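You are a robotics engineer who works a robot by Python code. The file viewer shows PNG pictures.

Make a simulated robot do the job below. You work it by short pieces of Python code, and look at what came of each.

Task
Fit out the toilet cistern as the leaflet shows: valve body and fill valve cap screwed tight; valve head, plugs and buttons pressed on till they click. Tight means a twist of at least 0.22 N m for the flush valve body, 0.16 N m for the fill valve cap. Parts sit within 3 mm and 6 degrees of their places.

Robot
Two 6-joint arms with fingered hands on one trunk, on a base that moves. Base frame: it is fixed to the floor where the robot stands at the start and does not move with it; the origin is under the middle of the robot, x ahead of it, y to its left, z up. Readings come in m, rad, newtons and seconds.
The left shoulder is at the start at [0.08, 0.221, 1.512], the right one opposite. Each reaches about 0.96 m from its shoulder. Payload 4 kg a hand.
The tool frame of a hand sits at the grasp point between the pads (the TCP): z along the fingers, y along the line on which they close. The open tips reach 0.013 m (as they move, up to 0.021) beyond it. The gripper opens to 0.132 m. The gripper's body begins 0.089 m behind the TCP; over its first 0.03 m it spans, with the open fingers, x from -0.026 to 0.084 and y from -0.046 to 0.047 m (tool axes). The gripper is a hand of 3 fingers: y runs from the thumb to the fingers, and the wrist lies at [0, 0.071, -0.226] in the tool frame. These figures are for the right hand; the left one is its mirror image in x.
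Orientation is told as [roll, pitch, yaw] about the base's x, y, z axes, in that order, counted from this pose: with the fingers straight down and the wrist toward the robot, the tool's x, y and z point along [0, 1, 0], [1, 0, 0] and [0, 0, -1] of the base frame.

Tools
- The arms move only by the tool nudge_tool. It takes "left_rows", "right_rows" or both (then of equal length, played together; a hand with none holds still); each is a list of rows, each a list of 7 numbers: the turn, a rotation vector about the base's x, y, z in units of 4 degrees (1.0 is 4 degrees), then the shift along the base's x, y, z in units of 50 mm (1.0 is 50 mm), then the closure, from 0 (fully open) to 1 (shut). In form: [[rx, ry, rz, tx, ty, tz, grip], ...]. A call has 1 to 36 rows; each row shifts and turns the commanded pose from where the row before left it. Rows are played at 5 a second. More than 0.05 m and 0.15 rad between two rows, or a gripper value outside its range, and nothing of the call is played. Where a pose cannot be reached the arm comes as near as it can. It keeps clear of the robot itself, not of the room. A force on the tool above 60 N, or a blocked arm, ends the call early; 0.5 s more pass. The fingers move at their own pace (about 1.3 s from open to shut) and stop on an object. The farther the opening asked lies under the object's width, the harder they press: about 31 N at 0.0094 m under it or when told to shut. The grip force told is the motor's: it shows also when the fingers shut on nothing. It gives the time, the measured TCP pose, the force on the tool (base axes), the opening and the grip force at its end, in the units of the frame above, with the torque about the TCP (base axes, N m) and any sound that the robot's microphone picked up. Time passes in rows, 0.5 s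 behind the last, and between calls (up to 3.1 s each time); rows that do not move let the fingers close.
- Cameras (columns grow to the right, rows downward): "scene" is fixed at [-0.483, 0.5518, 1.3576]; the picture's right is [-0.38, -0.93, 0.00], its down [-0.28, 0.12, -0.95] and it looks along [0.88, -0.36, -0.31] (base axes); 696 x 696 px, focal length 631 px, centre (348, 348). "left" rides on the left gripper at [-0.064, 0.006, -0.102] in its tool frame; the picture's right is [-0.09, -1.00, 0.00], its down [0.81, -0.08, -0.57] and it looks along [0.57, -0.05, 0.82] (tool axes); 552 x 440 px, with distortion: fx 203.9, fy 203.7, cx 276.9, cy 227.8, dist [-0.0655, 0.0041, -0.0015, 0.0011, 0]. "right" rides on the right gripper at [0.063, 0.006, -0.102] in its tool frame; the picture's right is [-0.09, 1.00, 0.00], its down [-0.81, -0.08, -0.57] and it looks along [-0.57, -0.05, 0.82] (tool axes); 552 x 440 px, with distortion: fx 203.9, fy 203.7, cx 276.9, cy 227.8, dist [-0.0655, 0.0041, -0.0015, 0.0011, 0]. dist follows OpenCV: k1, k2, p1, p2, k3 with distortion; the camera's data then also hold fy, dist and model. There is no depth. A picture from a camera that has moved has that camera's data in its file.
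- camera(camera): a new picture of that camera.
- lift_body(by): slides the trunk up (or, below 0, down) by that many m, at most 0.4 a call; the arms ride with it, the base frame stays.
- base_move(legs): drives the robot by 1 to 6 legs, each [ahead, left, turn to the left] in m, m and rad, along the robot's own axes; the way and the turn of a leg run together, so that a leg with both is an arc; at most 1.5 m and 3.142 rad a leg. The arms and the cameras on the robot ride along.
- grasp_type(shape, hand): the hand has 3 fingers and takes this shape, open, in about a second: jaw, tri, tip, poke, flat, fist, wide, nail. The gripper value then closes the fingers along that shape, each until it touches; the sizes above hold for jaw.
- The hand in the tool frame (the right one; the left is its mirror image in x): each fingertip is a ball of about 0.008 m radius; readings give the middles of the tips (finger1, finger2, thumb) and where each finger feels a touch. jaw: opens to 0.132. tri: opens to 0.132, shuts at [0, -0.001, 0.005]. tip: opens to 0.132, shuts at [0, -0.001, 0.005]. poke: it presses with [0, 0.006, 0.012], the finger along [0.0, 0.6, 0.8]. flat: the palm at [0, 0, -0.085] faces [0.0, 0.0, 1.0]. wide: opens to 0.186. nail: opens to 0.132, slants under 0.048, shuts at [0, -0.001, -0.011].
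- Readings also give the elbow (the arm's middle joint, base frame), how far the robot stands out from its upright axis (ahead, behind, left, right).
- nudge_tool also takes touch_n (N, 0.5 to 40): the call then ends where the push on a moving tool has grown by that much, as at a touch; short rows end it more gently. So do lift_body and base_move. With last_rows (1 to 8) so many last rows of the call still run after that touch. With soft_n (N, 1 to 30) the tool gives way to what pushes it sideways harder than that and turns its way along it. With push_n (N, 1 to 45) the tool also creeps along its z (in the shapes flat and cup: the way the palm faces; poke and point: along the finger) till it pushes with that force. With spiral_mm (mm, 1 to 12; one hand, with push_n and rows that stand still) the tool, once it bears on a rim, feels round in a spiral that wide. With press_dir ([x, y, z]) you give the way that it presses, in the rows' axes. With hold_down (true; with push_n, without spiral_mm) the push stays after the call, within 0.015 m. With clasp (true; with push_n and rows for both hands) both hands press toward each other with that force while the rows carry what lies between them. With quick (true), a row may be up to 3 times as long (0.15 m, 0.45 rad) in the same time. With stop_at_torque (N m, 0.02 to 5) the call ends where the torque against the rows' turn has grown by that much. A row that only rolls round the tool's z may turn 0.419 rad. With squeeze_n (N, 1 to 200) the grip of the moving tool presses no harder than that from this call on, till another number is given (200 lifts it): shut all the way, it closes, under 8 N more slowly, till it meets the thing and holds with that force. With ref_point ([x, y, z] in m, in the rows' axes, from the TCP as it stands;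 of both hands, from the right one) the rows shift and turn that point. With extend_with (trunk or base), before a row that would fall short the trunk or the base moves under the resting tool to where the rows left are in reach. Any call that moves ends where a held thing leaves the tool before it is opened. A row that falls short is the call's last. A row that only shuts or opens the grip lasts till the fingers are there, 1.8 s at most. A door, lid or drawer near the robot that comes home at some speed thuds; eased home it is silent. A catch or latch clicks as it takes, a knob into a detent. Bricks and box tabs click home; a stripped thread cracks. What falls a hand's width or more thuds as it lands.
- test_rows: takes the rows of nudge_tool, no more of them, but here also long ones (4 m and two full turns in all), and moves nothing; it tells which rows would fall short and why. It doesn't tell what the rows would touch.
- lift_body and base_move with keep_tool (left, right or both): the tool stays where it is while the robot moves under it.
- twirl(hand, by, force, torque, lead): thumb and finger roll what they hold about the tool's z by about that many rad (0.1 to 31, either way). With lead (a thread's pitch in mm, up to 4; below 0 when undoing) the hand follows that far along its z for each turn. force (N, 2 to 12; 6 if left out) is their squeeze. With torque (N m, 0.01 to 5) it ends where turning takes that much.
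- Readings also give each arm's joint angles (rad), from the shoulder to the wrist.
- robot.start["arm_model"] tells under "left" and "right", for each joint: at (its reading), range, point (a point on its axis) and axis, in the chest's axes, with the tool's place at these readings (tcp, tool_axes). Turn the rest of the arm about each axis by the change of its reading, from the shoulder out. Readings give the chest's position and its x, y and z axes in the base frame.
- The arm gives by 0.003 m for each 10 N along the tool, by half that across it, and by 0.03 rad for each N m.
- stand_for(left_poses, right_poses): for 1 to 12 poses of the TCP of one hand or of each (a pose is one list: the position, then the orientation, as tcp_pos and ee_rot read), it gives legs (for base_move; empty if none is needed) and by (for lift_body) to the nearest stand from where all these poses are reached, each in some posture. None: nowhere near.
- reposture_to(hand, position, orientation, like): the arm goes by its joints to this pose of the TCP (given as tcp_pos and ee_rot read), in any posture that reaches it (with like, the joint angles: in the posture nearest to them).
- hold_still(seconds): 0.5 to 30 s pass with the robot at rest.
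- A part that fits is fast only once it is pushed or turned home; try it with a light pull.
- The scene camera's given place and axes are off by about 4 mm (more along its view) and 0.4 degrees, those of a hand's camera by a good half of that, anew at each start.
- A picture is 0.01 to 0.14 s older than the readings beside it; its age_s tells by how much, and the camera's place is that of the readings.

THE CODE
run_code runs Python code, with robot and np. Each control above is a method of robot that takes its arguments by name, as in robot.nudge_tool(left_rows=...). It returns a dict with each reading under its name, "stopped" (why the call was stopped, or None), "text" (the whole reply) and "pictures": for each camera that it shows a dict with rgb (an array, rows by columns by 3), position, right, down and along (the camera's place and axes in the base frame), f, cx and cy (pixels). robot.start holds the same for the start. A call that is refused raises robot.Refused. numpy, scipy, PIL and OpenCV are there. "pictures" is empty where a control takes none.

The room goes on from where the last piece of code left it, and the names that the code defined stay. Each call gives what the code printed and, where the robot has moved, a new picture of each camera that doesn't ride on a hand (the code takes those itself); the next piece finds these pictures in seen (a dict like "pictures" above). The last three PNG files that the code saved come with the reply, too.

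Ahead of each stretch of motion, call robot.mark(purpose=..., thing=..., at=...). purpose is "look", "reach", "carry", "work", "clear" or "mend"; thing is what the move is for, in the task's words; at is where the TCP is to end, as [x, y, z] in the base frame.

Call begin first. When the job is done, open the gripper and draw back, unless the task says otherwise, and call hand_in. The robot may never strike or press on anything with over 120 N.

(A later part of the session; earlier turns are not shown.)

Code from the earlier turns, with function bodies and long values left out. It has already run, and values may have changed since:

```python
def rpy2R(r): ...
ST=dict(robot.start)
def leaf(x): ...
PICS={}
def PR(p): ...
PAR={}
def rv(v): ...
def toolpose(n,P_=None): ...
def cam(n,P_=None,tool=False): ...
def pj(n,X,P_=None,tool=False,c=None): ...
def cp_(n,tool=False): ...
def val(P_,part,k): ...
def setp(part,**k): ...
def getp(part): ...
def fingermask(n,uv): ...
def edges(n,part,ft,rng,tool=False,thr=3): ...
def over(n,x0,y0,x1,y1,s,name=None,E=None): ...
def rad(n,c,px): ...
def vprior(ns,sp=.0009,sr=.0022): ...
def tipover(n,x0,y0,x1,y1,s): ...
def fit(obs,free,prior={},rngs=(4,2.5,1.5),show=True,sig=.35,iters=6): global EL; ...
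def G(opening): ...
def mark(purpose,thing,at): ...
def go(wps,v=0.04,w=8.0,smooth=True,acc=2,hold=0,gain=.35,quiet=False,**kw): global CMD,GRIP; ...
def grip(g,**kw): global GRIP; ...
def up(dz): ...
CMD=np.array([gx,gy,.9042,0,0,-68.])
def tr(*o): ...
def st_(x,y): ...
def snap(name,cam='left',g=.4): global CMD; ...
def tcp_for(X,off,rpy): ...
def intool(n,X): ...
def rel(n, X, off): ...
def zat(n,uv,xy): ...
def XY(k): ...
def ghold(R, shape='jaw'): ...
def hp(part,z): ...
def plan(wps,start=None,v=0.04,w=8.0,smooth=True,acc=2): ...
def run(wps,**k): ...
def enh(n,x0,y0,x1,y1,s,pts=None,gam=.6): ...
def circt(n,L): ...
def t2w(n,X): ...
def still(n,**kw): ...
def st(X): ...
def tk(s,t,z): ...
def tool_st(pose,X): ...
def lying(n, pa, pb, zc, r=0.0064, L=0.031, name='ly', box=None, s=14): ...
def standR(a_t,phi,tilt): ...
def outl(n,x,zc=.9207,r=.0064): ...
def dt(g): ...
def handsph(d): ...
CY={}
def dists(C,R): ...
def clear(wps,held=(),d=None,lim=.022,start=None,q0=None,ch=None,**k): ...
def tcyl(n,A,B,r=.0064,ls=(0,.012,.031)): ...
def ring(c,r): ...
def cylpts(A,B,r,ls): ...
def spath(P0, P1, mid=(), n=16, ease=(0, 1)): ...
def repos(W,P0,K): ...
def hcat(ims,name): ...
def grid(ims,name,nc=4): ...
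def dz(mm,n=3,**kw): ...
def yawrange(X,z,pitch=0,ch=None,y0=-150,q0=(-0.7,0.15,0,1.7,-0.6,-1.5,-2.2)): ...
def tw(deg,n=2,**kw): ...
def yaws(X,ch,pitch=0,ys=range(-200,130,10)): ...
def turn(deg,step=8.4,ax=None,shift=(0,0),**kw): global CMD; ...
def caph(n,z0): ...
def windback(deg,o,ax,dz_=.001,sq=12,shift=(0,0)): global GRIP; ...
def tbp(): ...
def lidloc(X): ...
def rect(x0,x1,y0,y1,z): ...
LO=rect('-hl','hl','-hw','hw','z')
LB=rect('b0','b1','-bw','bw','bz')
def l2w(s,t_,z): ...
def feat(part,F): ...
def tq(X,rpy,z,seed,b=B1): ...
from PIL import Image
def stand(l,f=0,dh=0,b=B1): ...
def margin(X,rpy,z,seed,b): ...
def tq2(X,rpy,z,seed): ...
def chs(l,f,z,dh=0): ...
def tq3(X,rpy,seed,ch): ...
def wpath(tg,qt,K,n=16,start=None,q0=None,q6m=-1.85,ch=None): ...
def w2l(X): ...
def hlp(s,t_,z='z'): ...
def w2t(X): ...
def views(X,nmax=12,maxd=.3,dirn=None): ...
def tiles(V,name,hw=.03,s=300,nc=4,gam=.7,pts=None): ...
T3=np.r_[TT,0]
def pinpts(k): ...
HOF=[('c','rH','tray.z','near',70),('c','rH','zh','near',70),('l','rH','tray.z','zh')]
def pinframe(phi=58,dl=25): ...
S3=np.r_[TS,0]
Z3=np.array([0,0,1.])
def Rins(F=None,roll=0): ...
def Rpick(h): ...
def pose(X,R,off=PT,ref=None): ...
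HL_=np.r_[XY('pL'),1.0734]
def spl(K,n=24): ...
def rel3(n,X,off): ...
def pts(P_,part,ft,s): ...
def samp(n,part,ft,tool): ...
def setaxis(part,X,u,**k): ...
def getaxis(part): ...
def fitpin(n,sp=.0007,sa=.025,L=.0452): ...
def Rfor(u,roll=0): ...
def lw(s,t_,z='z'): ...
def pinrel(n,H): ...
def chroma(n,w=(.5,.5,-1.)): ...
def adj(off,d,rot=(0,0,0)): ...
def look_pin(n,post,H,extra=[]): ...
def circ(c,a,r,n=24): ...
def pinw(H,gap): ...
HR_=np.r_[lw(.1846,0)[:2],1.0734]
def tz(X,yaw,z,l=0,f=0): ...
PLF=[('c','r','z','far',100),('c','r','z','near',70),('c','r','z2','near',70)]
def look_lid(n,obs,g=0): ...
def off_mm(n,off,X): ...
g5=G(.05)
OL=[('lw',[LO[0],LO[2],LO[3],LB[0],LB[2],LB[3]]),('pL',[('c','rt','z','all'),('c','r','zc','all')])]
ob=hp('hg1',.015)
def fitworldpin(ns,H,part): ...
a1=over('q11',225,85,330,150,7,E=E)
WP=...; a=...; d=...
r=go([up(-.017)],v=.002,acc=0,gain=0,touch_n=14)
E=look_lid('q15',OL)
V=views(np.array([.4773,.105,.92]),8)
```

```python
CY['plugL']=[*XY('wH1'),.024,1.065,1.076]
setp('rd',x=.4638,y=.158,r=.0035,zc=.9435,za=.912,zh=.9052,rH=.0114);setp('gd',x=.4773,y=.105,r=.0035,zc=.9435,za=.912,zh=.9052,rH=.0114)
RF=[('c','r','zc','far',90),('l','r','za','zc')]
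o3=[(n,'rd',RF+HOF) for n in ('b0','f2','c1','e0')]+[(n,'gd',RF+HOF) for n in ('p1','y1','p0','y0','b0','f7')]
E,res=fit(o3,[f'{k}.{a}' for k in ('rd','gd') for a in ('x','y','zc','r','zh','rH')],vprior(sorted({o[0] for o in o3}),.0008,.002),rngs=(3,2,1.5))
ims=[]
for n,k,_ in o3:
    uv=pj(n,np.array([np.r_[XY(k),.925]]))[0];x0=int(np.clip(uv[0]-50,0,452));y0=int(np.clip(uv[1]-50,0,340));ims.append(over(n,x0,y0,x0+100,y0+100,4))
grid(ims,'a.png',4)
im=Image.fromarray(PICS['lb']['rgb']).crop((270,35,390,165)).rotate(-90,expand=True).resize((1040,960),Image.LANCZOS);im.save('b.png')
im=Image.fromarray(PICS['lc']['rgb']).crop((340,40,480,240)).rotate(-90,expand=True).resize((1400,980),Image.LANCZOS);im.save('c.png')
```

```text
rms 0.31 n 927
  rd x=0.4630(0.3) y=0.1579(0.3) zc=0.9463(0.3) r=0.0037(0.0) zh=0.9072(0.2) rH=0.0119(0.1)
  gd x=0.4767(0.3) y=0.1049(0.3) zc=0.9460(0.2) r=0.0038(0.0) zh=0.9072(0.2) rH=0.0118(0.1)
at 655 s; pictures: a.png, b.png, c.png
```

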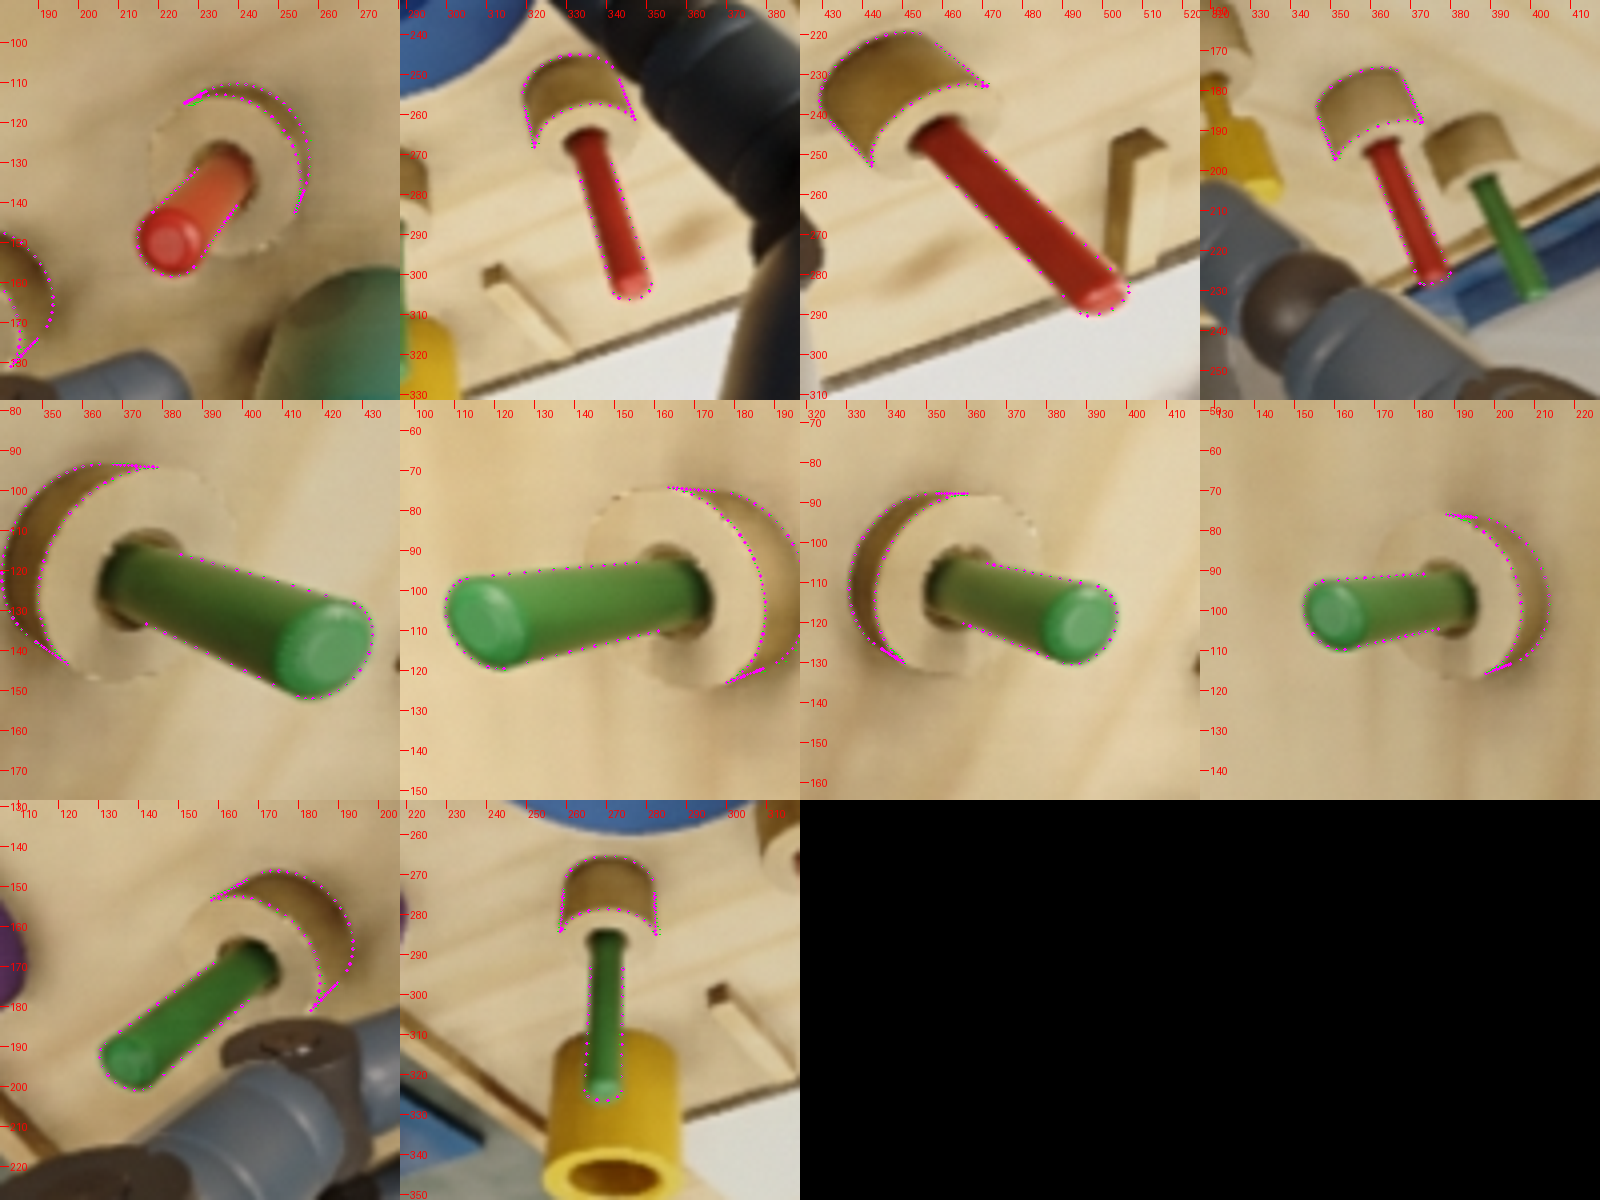

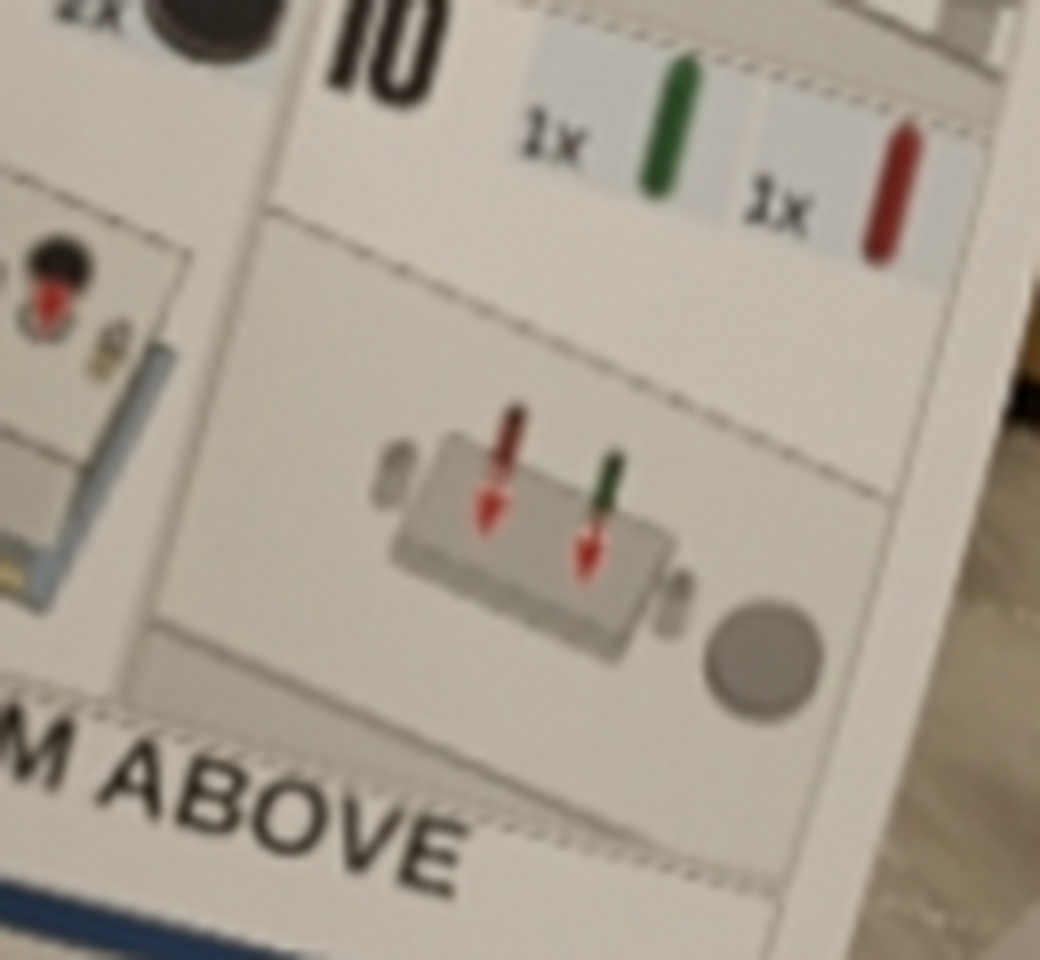

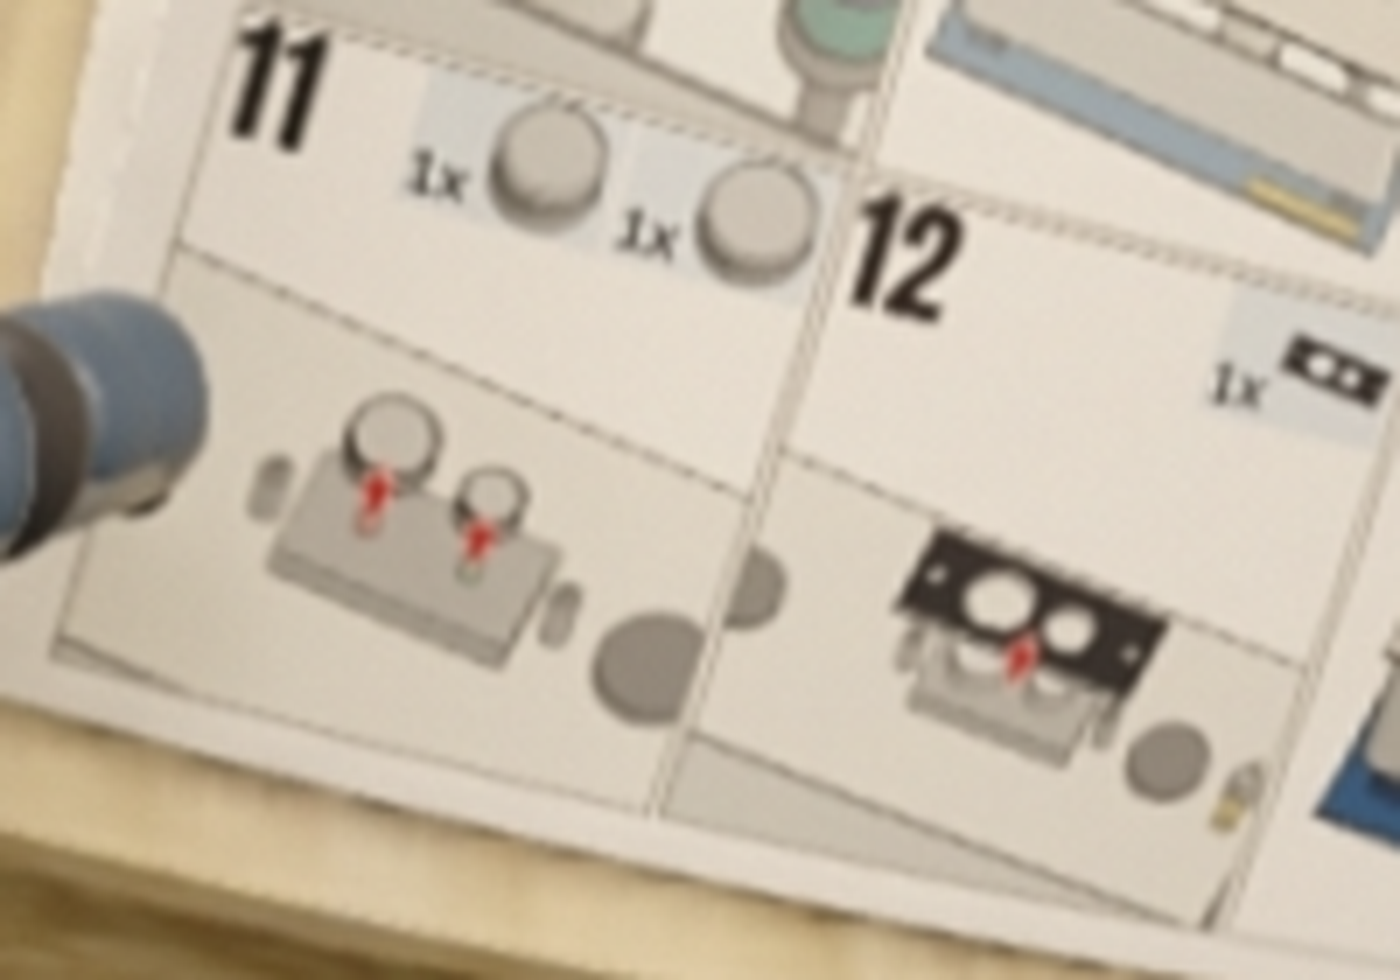

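```python
for k,n in (('red','rd'),('grod','gd')): CY[k]=[*XY(n),.004,.89,.9475];CY[k+'H']=[*XY(n),.012,.89,.9072]
PR_=np.array([-.006,.0006,.0042]);g6=G(.024)
PK=np.array(tcp_for([*XY('rd'),.9405],PR_,[0,0,-152]));PRE=PK+[0,0,.028,0,0,0]
S0=CMD.copy();S0[3:6]=[0,0,-164]
K=[list(S0)+[g5],list(S0+[-.002,.004,.035,0,0,0])+[g5],[.475,.04,1.12,0,0,-158,g6],[PRE[0],PRE[1]-.015,1.03,0,0,-153,g6],list(PRE)+[g6]]
W=spl(K);q=clear(W+[list(PK)],lim=.03);print(q)
mark('reach','red rod',PK)
run(W)
snap('r0')
E,res=fit([('r0','rd',RF+HOF),('r0','pn2',HOF[:2])],[],vprior(['r0'],.0015,.002),rngs=(3,2,1.5))
hcat([enh('r0',0,0,552,440,2,gam=.9),over('r0',230,120,330,240,7)],'a.png')
d=off_mm('r0',PR_,np.r_[XY('rd'),.9405])
```

```text
clear: {'plugL': (0, 0.0), 'red': (8, 0.98), 'tank': (11, 0.0), 'grod': (23, 0.98), 'postL': (24, 0.32), 'redH': (25, 1.0), 'pinL': (29, 0.32)} ik err 0.0 q4min 1.94 q6 -1.83 q7 -2.73 -2.52 rows 13
[-0.2683 -0.0432  0.      1.9537 -0.3203 -1.2888 -2.6575]
t 658.4 pos [0.4669 0.1529 0.9724] rpy [   0.06   -0.11 -152.01] F [-1.0, 0.0, 0.0] M [0.03, 0.02, 0.02] open 0.026 gf 0.1 | stopped: None | left joints allow a turn about the tool's z of: [0.175, -1.222]
   err mm [ 0.6  0.  -0.3] deg [-0.1   0.07 -0.01] q [-0.274, -0.028, 0.0, 2.026, -0.318, -1.372, -2.681] chest z 1.4686
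  snap r0 cam-derived - cmd [-0.1 -0.6 -0.1] [ 0.06  0.08 -0.01]
rms 0.45 n 113
  v.r0 0=0.0004(0.2) 1=-0.0002(0.2) 2=-0.0001(0.6) 3=-0.0000(1.9) 4=-0.0001(1.8) 5=0.0013(1.7)
offset (right, ahead, up) mm [ 0.6  0.2 27.9]
at 658 s; pictures: scene, a.png
```

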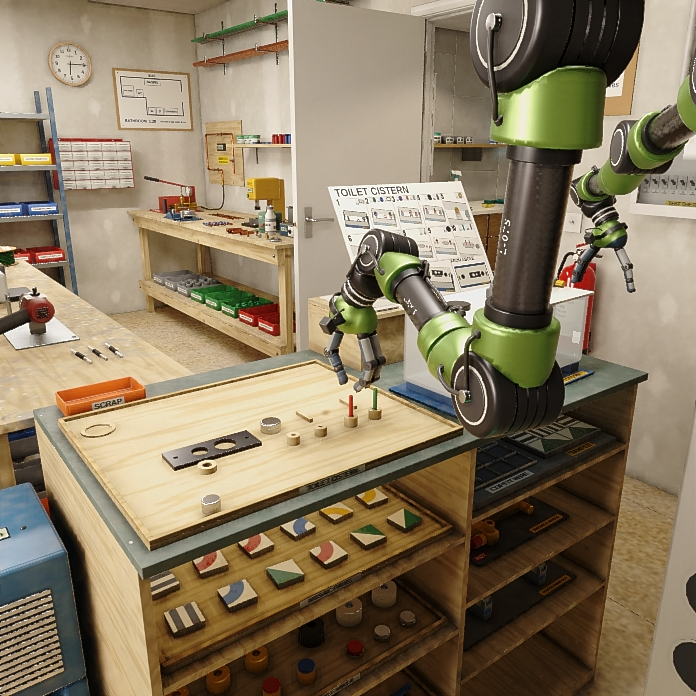

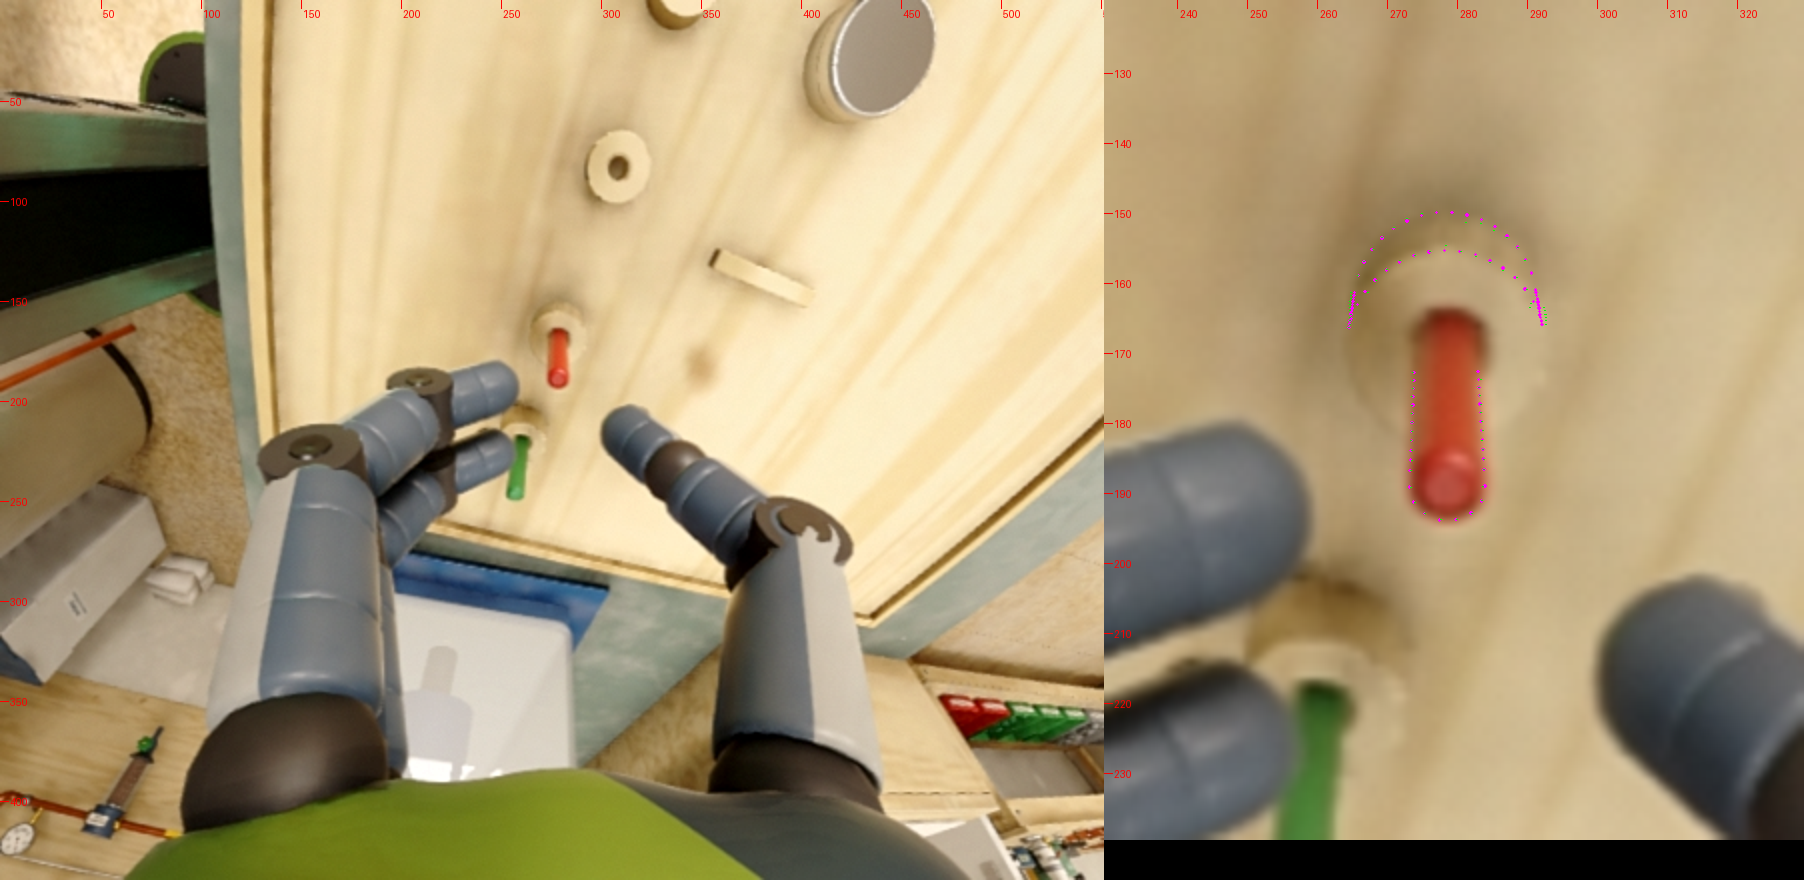

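```python
go([rel3('r0',np.r_[XY('rd'),.9408],PR_)],v=.012,gain=0)
snap('r1',g=0)
E,res=fit([('r1','rd',RF+HOF),('r1','pn2',HOF[:2])],[],vprior(['r1'],.0015,.002),rngs=(3,2,1.5))
t,R=toolpose('r1');o_=R.T@(np.r_[XY('rd'),.9408]-t);print('rod in tool',o_.round(4),ST['left_fingertips'])
over('r1',230,130,330,250,7,'a.png')
```

```text
t 659.8 pos [0.4652 0.1537 0.9457] rpy [   0.06   -0.17 -152.01] F [0.1, -0.2, -0.5] M [-0.04, 0.0, -0.01] open 0.026 gf 0.0 | stopped: None | left joints allow a turn about the tool's z of: [0.175, -1.222]
   err mm [-0.7  0.5  0.6] deg [-0.13  0.12 -0.01] q [-0.272, -0.051, 0.0, 1.967, -0.323, -1.295, -2.656] chest z 1.4686
  snap r1 cam-derived - cmd [-0.4 -0.3  0.4] [ 0.02  0.13 -0.1 ]
rms 0.47 n 119
  v.r1 0=-0.0000(0.1) 1=0.0001(0.1) 2=0.0004(0.4) 3=-0.0004(1.9) 4=0.0006(1.8) 5=0.0021(1.5)
rod in tool [-0.0055  0.0001  0.005 ] [[-0.012, 0.0197, 0.0047], [0.0125, 0.0208, 0.0053], [-0.0001, -0.0219, 0.0045]]
at 660 s; pictures: scene, a.png
```

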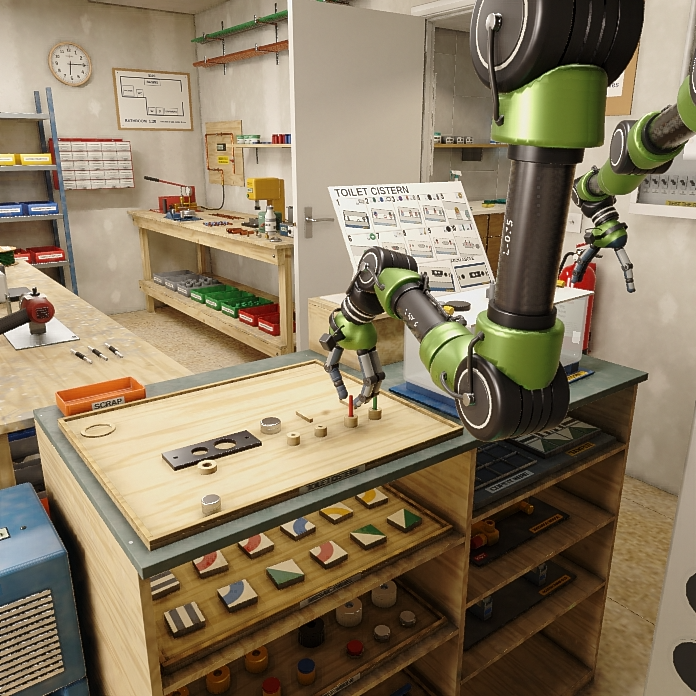

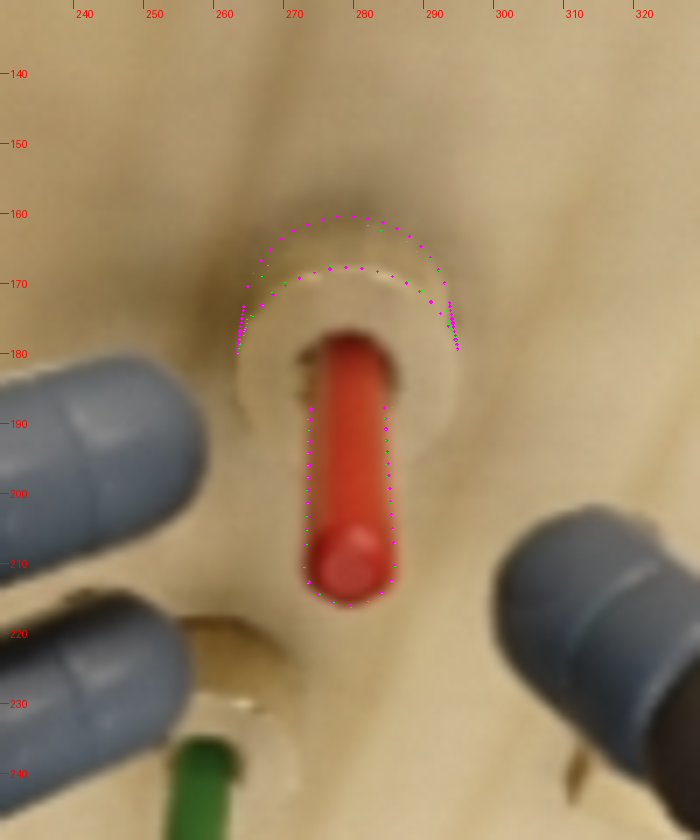

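```python
grip(1,squeeze_n=7)
snap('r2',g=0)
enh('r2',230,130,330,250,7,gam=.7).save('a.png')
```

```text
t 661.5 pos [0.4653 0.1538 0.9455] rpy [   0.06   -0.11 -152.01] F [0.1, -0.3, 0.7] M [-0.02, -0.01, 0.0] open 0.0 gf 7.1 | stopped: None | left joints allow a turn about the tool's z of: [0.175, -1.222]
   touch [[-0.0081, 0.007, 0.0045], None, [-0.0019, 0.0005, 0.0038]]
   tips [[-0.0121, 0.0125, 0.005], [0.0121, 0.005, 0.0038], [0.0003, -0.0057, 0.0038]]
  snap r2 cam-derived - cmd [-0.3 -0.2  0.3] [ 0.03  0.1  -0.1 ]
at 661 s; pictures: scene, a.png
```

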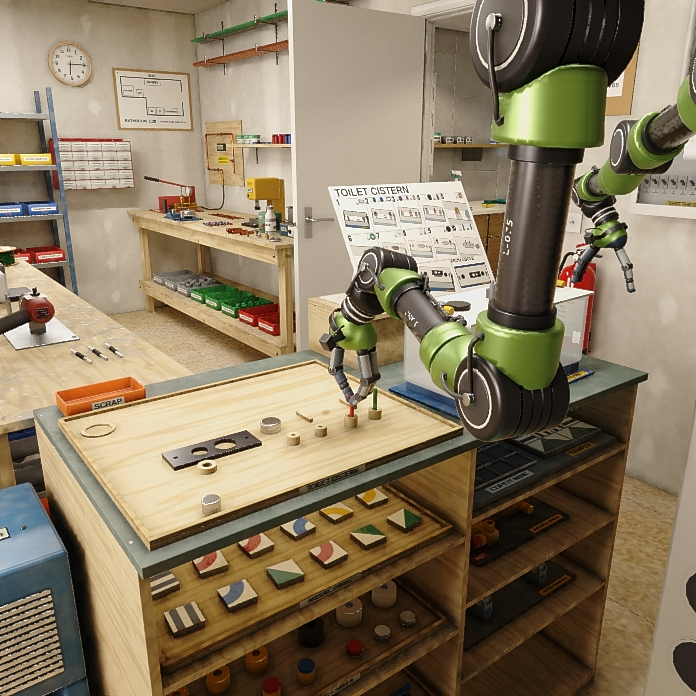

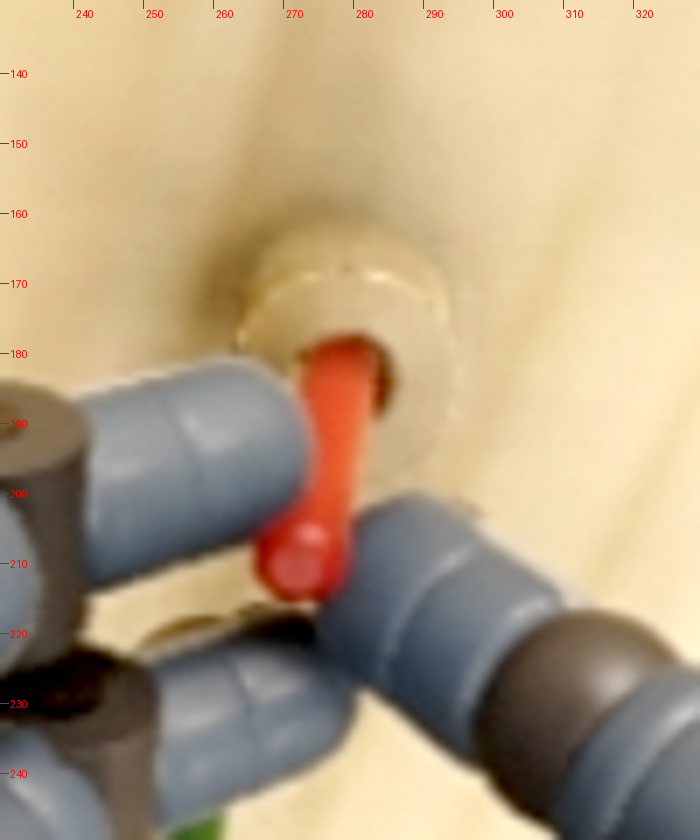

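```python
mark('carry','red rod',lw(.008,0,1.101))
go([up(.05)],v=.015,hold=2)
snap('r3');print(ST['left_fingertips'])
top=np.array([-.0055,.0037,-.0018]);t,R=toolpose('r1');bot=R.T@(np.r_[XY('rd'),.8902]-t)
setaxis('hr',top,bot-top,r=.0038,L=.0573,c0=.0012,c1=.0561,La=.030,rt=.0026)
RQ=[('c','r','c0','far',100),('l','r','La','c1'),('c','r','c1','near',70)]
def fitrod(n,sp=.0012,sa=.06):
    PICS[n]['automask']=False;g=getp('hr')
    E,res=fit([(n,'hr',RQ,True)],[],{'hr.r':(.0038,.0002),'hr.x':(g['x'],sp),'hr.y':(g['y'],sp),'hr.dz':(g['dz'],.0004),'hr.tx':(g['tx'],sa),'hr.ty':(g['ty'],sa)},rngs=(4,2.5,1.5))
    PICS[n]['automask']=True
    X,u=getaxis('hr');print('top',X.round(4),'tip',(X+PAR['hr.L']*u).round(4),'lean deg',np.degrees(u[:2]).round(1));return E
E=fitrod('r3')
hcat([over('r3',245,150,305,240,9),enh('r3',245,150,305,240,9,gam=.7)],'a.png')
```

```text
t 663.3 pos [0.466  0.1531 0.9955] rpy [   0.06   -0.11 -152.01] F [0.4, 0.7, 0.9] M [0.03, 0.0, 0.01] open 0.0 gf 3.1 | stopped: None | left joints allow a turn about the tool's z of: [0.175, -1.047]
   touch [[-0.0079, 0.006, 0.0051], None, [-0.0022, 0.0002, 0.0049]]
   err mm [ 0.1 -0.1  0.4] deg [-0.1   0.07 -0.01] q [-0.271, -0.01, 0.0, 2.075, -0.312, -1.436, -2.705] chest z 1.4686
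  snap r3 cam-derived - cmd [-1.3  0.   0.1] [-0.01  0.09 -0.13]
[[-0.0118, 0.0106, 0.005], [0.0124, 0.0062, 0.0044], [0.0003, -0.0057, 0.0038]]
rms 0.35 n 26
  hr r=0.0037(0.1) x=-0.0055(0.4) y=0.0041(0.2) dz=-0.0018(0.4) tx=0.0904(6.3) ty=0.0276(10.5)
top [-0.0055  0.0041 -0.0018] tip [-0.0039 -0.0011  0.0553] lean deg [ 1.6 -5.2]
at 663 s; pictures: scene, a.png
```

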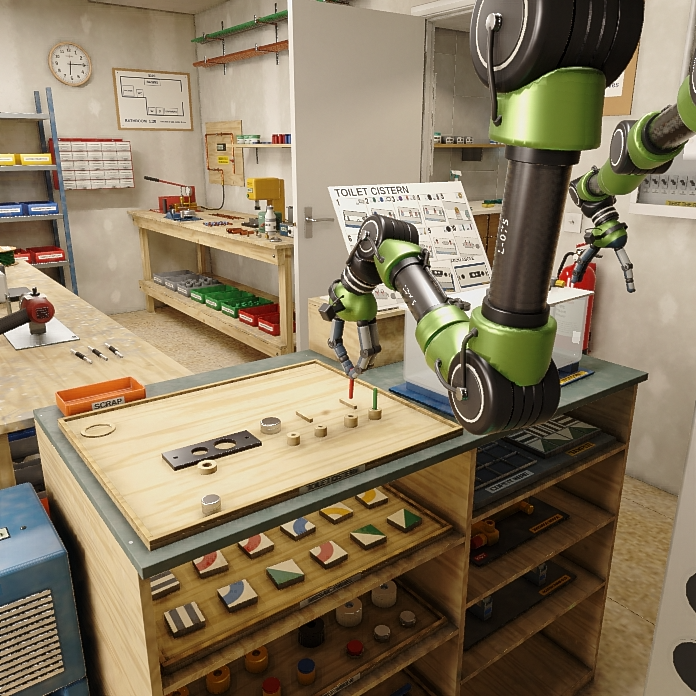

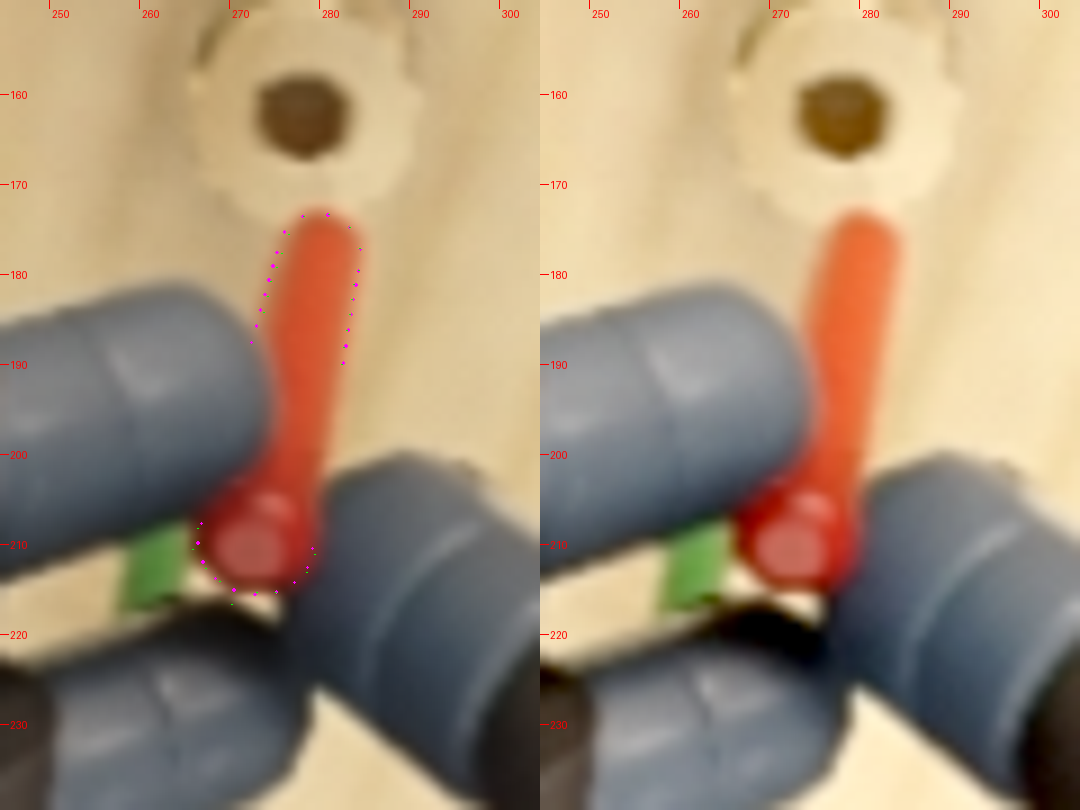

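```python
CY.pop('red',None)
def Rupright(u,yaw):
    R0=rpy2R(np.radians([0,0,yaw]));a=np.cross(R0@u,-Z3);return rv(a/max(np.linalg.norm(a),1e-9)*np.arcsin(np.linalg.norm(a)))@R0
X,u=getaxis('hr');tip=X+PAR['hr.L']*u
HV=pose(np.r_[XY('wb2'),1.0849+.009],Rupright(u,-163),tip,ref=-163);print(HV)
HR=[(X+u*l,.004) for l in np.linspace(.01,.054,8)]
K=[list(CMD),[.475,.11,1.11,0,0,-154],[.5,-.02,1.175,*(HV[3:5]*.6),-158],list(HV+[-.008,.025,.026,0,0,0]),list(HV)]
W=spl(K);q=clear(W,held=HR,d=.008,lim=.03);print(q)
run(W)
OB=[('lw',[LO[0],LO[2],LB[0],LB[1],LB[2],LB[3]]),('wb2',[('c','r','z','near',110)])]
E=look_lid('r4',OB);print(ST['left_fingertips'])
E1=fitrod('r4',sp=.0007,sa=.04);X,u=getaxis('hr');tip=X+PAR['hr.L']*u
def rodrel(n,H):
    d=off_mm(n,tip,np.r_[XY(H),1.0849]);t,R=toolpose(n);uw=R@u;print('rod points (right, ahead) deg',np.degrees([uw@S3,uw@T3]).round(1));return d,uw
d,uw=rodrel('r4','wb2')
hcat([over('r4',225,130,335,260,7,E=E+E1),enh('r4',245,150,305,240,9,gam=.7)],'a.png')
```

```text
[   0.5714   -0.2286    1.1489   -1.5864   -5.1779 -162.9283]
  clear: {'block': (8, 1.0), 'pegL': (15, 0.89), 'tank': (28, 1.0)} ik err 0.0 q4min 1.32 q6 -1.98 q7 -2.76 -2.38 rows 15
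[-0.9246  0.7966  0.      1.3235 -0.506  -1.7347 -2.3771]
t 667.0 pos [ 0.5722 -0.2281  1.1493] rpy [  -1.72   -5.16 -163.18] F [-0.4, -0.4, -1.0] M [0.03, -0.03, 0.01] open 0.0 gf 3.1 | stopped: None | left joints allow a turn about the tool's z of: [0.698, -0.524]
   touch [[-0.0072, 0.0056, 0.0043], None, [-0.003, 0.0005, 0.0048]]
   err mm [0.8 0.5 0.4] deg [ 0.13  0.02 -0.26] q [-0.929, 0.789, 0.0, 1.346, -0.511, -1.745, -2.384] chest z 1.4688
  snap r4 cam-derived - cmd [-0.  -0.3  0. ] [ 0.17  0.08 -0.22]
rms 0.39 n 90
  v.r4 0=0.0002(0.2) 1=0.0001(0.2) 2=-0.0007(0.3) 3=-0.0007(1.8) 4=0.0000(1.7) 5=0.0012(1.7)
[[-0.0121, 0.0109, 0.0058], [0.0124, 0.0057, 0.0054], [0.0003, -0.0079, 0.0041]]
rms 0.29 n 27
  hr r=0.0038(0.1) x=-0.0053(0.4) y=0.0039(0.2) dz=-0.0018(0.4) tx=0.0706(5.1) ty=0.0077(10.8)
top [-0.0053  0.0039 -0.0018] tip [-0.0049 -0.0001  0.0553] lean deg [ 0.4 -4. ]
offset (right, ahead, up) mm [-1.  -0.7  8.4]
rod points (right, ahead) deg [-1.3 -1.1]
at 667 s; pictures: scene, a.png
```

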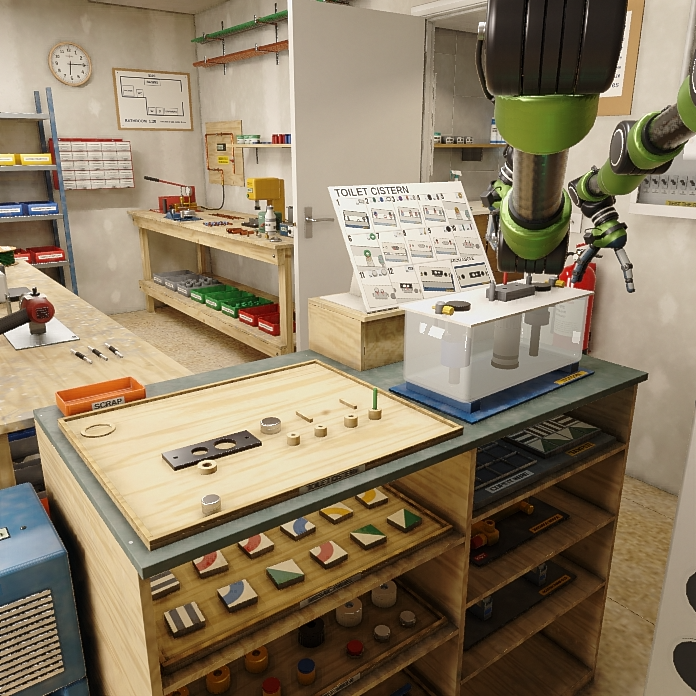

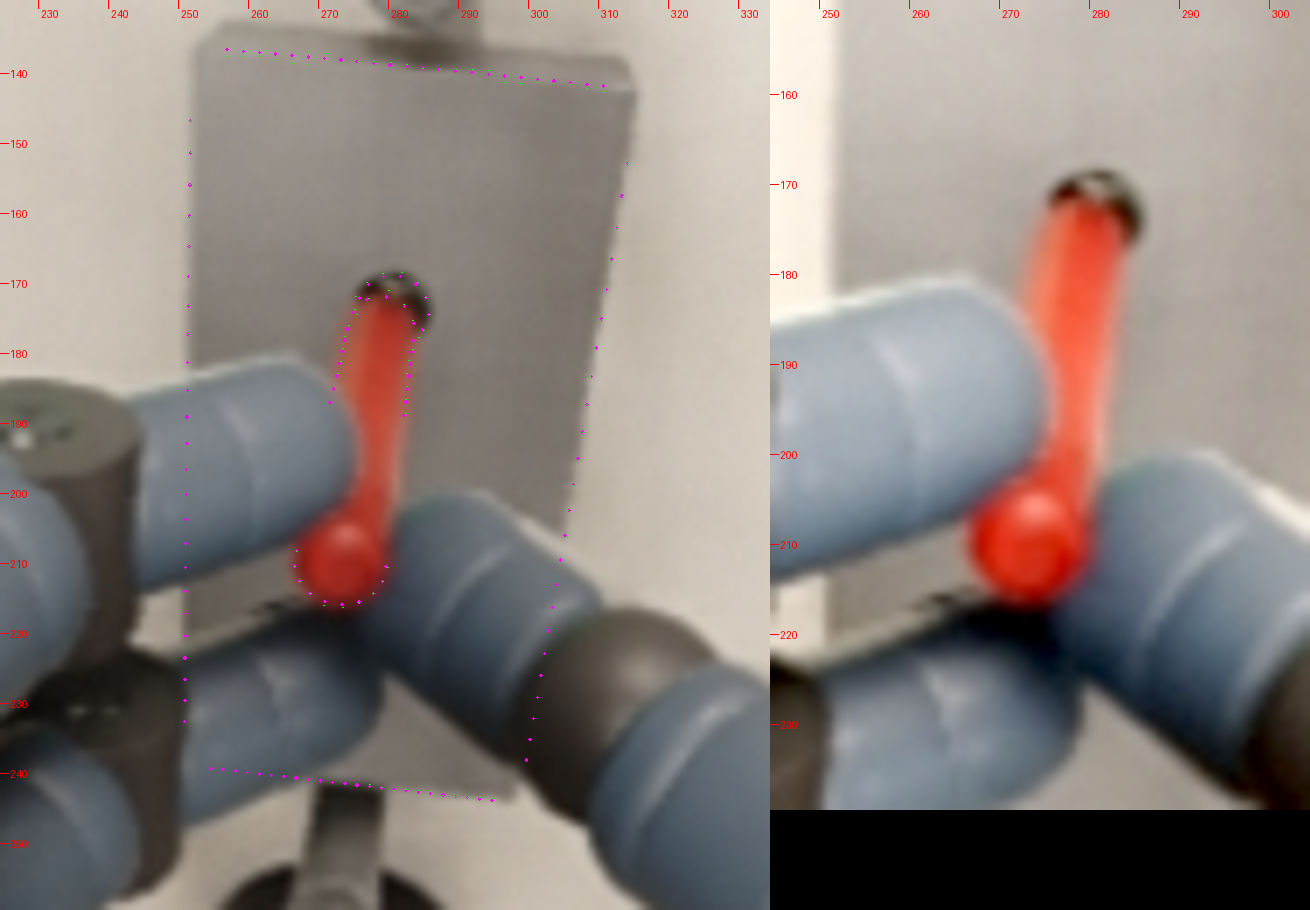

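```python
def upright_to(d,uw,h):
    ax=np.degrees(np.cross(uw,-Z3));return adj(tip,np.r_[-d[:2],h-d[2]],ax)
go([upright_to(d,uw,.0025)],v=.004,w=1.5,acc=0,hold=1,gain=0)
E=look_lid('r5',OB[:1]);E1=fitrod('r5',sp=.0005,sa=.03);X,u=getaxis('hr');tip=X+PAR['hr.L']*u
d,uw=rodrel('r5','wb2')
hcat([over('r5',225,130,335,260,7,E=E+E1),enh('r5',245,150,305,240,9,gam=.7)],'a.png')
```

```text
t 667.9 pos [ 0.5713 -0.2284  1.1426] rpy [  -0.29   -4.13 -163.18] F [-0.5, -0.5, 0.3] M [0.06, -0.01, 0.01] open 0.0 gf 3.1 | stopped: None | left joints allow a turn about the tool's z of: [0.698, -0.698]
   touch [[-0.0077, 0.0054, 0.0045], None, [-0.0023, -0.0003, 0.0053]]
   err mm [ 0.3  0.1 -0.6] deg [-0.05  0.08 -0.15] q [-0.929, 0.761, 0.0, 1.377, -0.51, -1.724, -2.372] chest z 1.4688
  snap r5 cam-derived - cmd [ 0.5 -0.6 -0.8] [ 0.11  0.24 -0.1 ]
rms 0.34 n 78
  v.r5 0=-0.0005(0.2) 1=0.0006(0.2) 2=-0.0005(0.2) 3=-0.0007(1.8) 4=0.0007(1.7) 5=0.0010(1.6)
rms 0.25 n 27
  hr r=0.0038(0.1) x=-0.0051(0.3) y=0.0036(0.2) dz=-0.0019(0.4) tx=0.0473(5.1) ty=-0.0083(9.4)
top [-0.0051  0.0036 -0.0019] tip [-0.0056  0.0009  0.0554] lean deg [-0.5 -2.7]
offset (right, ahead, up) mm [-1.1 -1.5  2.2]
rod points (right, ahead) deg [-0.9 -1.5]
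at 668 s; pictures: scene, a.png
```

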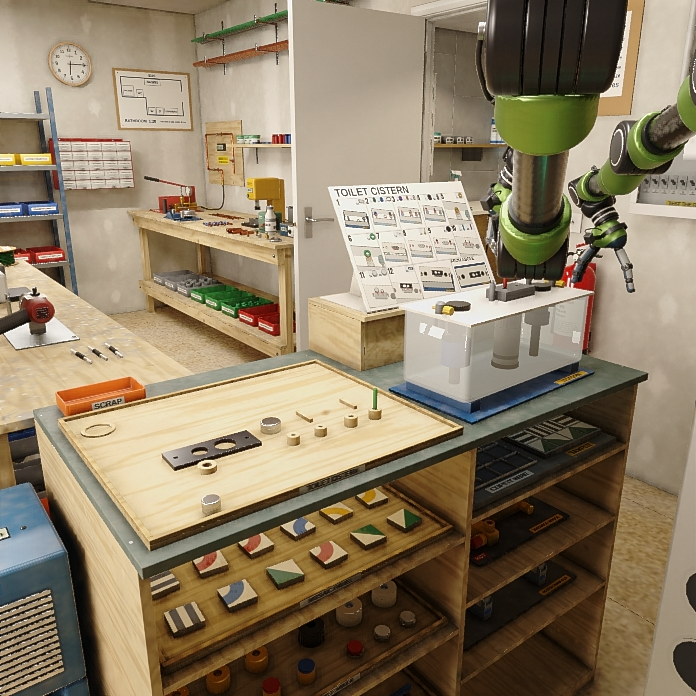

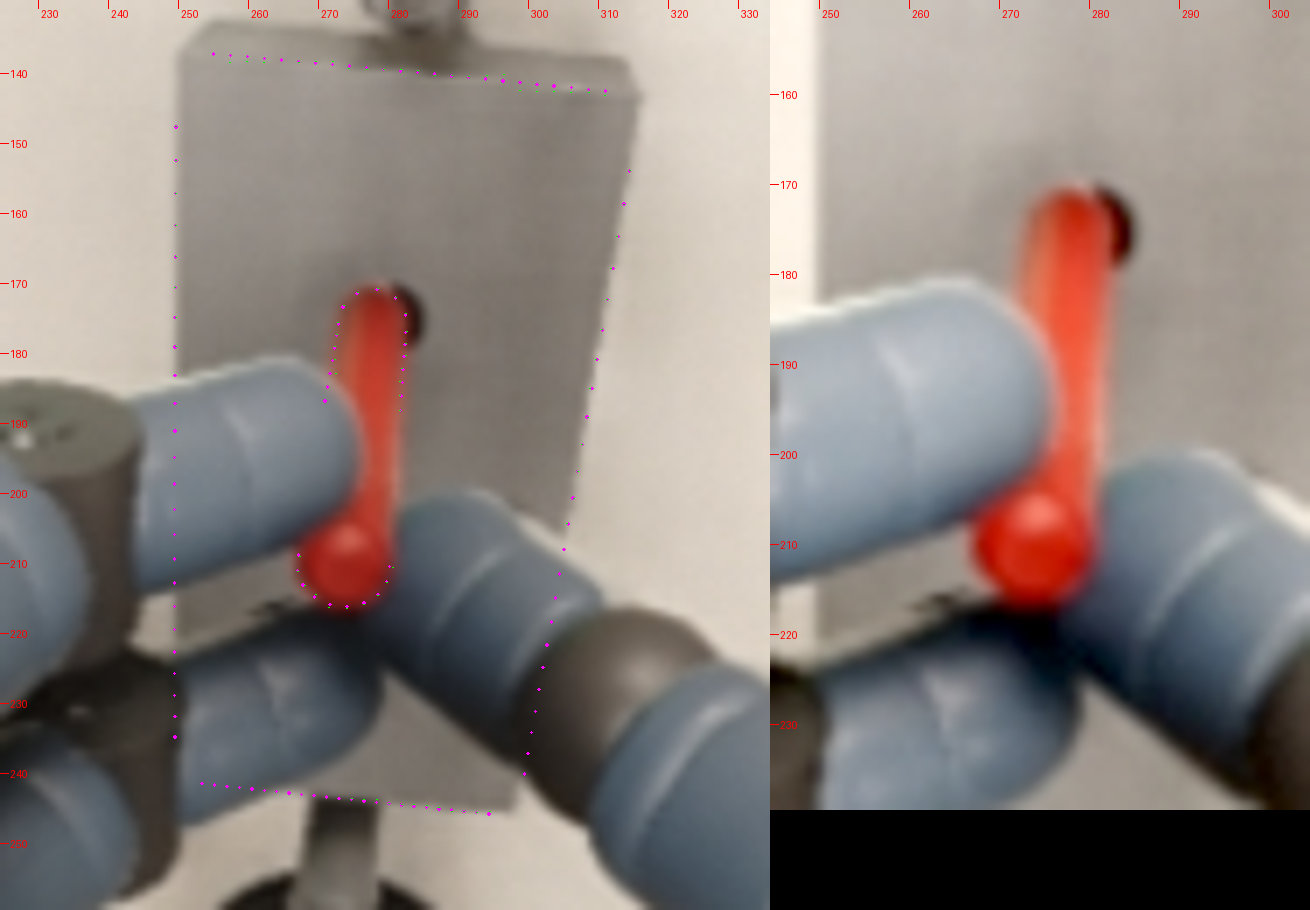

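```python
mark('work','red rod',np.r_[CMD[:2],1.102])
a=CMD[:3]+np.r_[-1.2*d[:2],-.0005]
r=go([list(a),list(a-.009*Z3)],v=.002,acc=0,gain=0,touch_n=2.5)
E=look_lid('r6',OB[:1]);setp('hr',La=.03)
enh('r6',245,150,305,240,9,pts=pj('r6',ring([*XY('wb2'),1.0849],.0045)),gam=.7).save('a.png')
```

```text
t 670.2 pos [ 0.5727 -0.2285  1.1342] rpy [  -0.4    -4.13 -163.06] F [1.4, 0.6, -0.8] M [0.0, 0.01, -0.04] open 0.0 gf 3.2 | stopped: None | left joints allow a turn about the tool's z of: [0.698, -0.698]
   touch [[-0.0072, 0.0062, 0.0053], None, [-0.0022, 0.0002, 0.0049]]
   err mm [-0.4  0.7  0.5] deg [ 0.06  0.11 -0.04] q [-0.927, 0.754, 0.0, 1.361, -0.51, -1.703, -2.361] chest z 1.4688
  snap r6 cam-derived - cmd [-1.5  0.3 -0.4] [ 0.14  0.17 -0.28]
rms 0.32 n 77
  v.r6 0=0.0008(0.2) 1=0.0005(0.2) 2=-0.0006(0.2) 3=-0.0008(1.7) 4=0.0004(1.7) 5=0.0012(1.6)
at 670 s; pictures: scene, a.png
```

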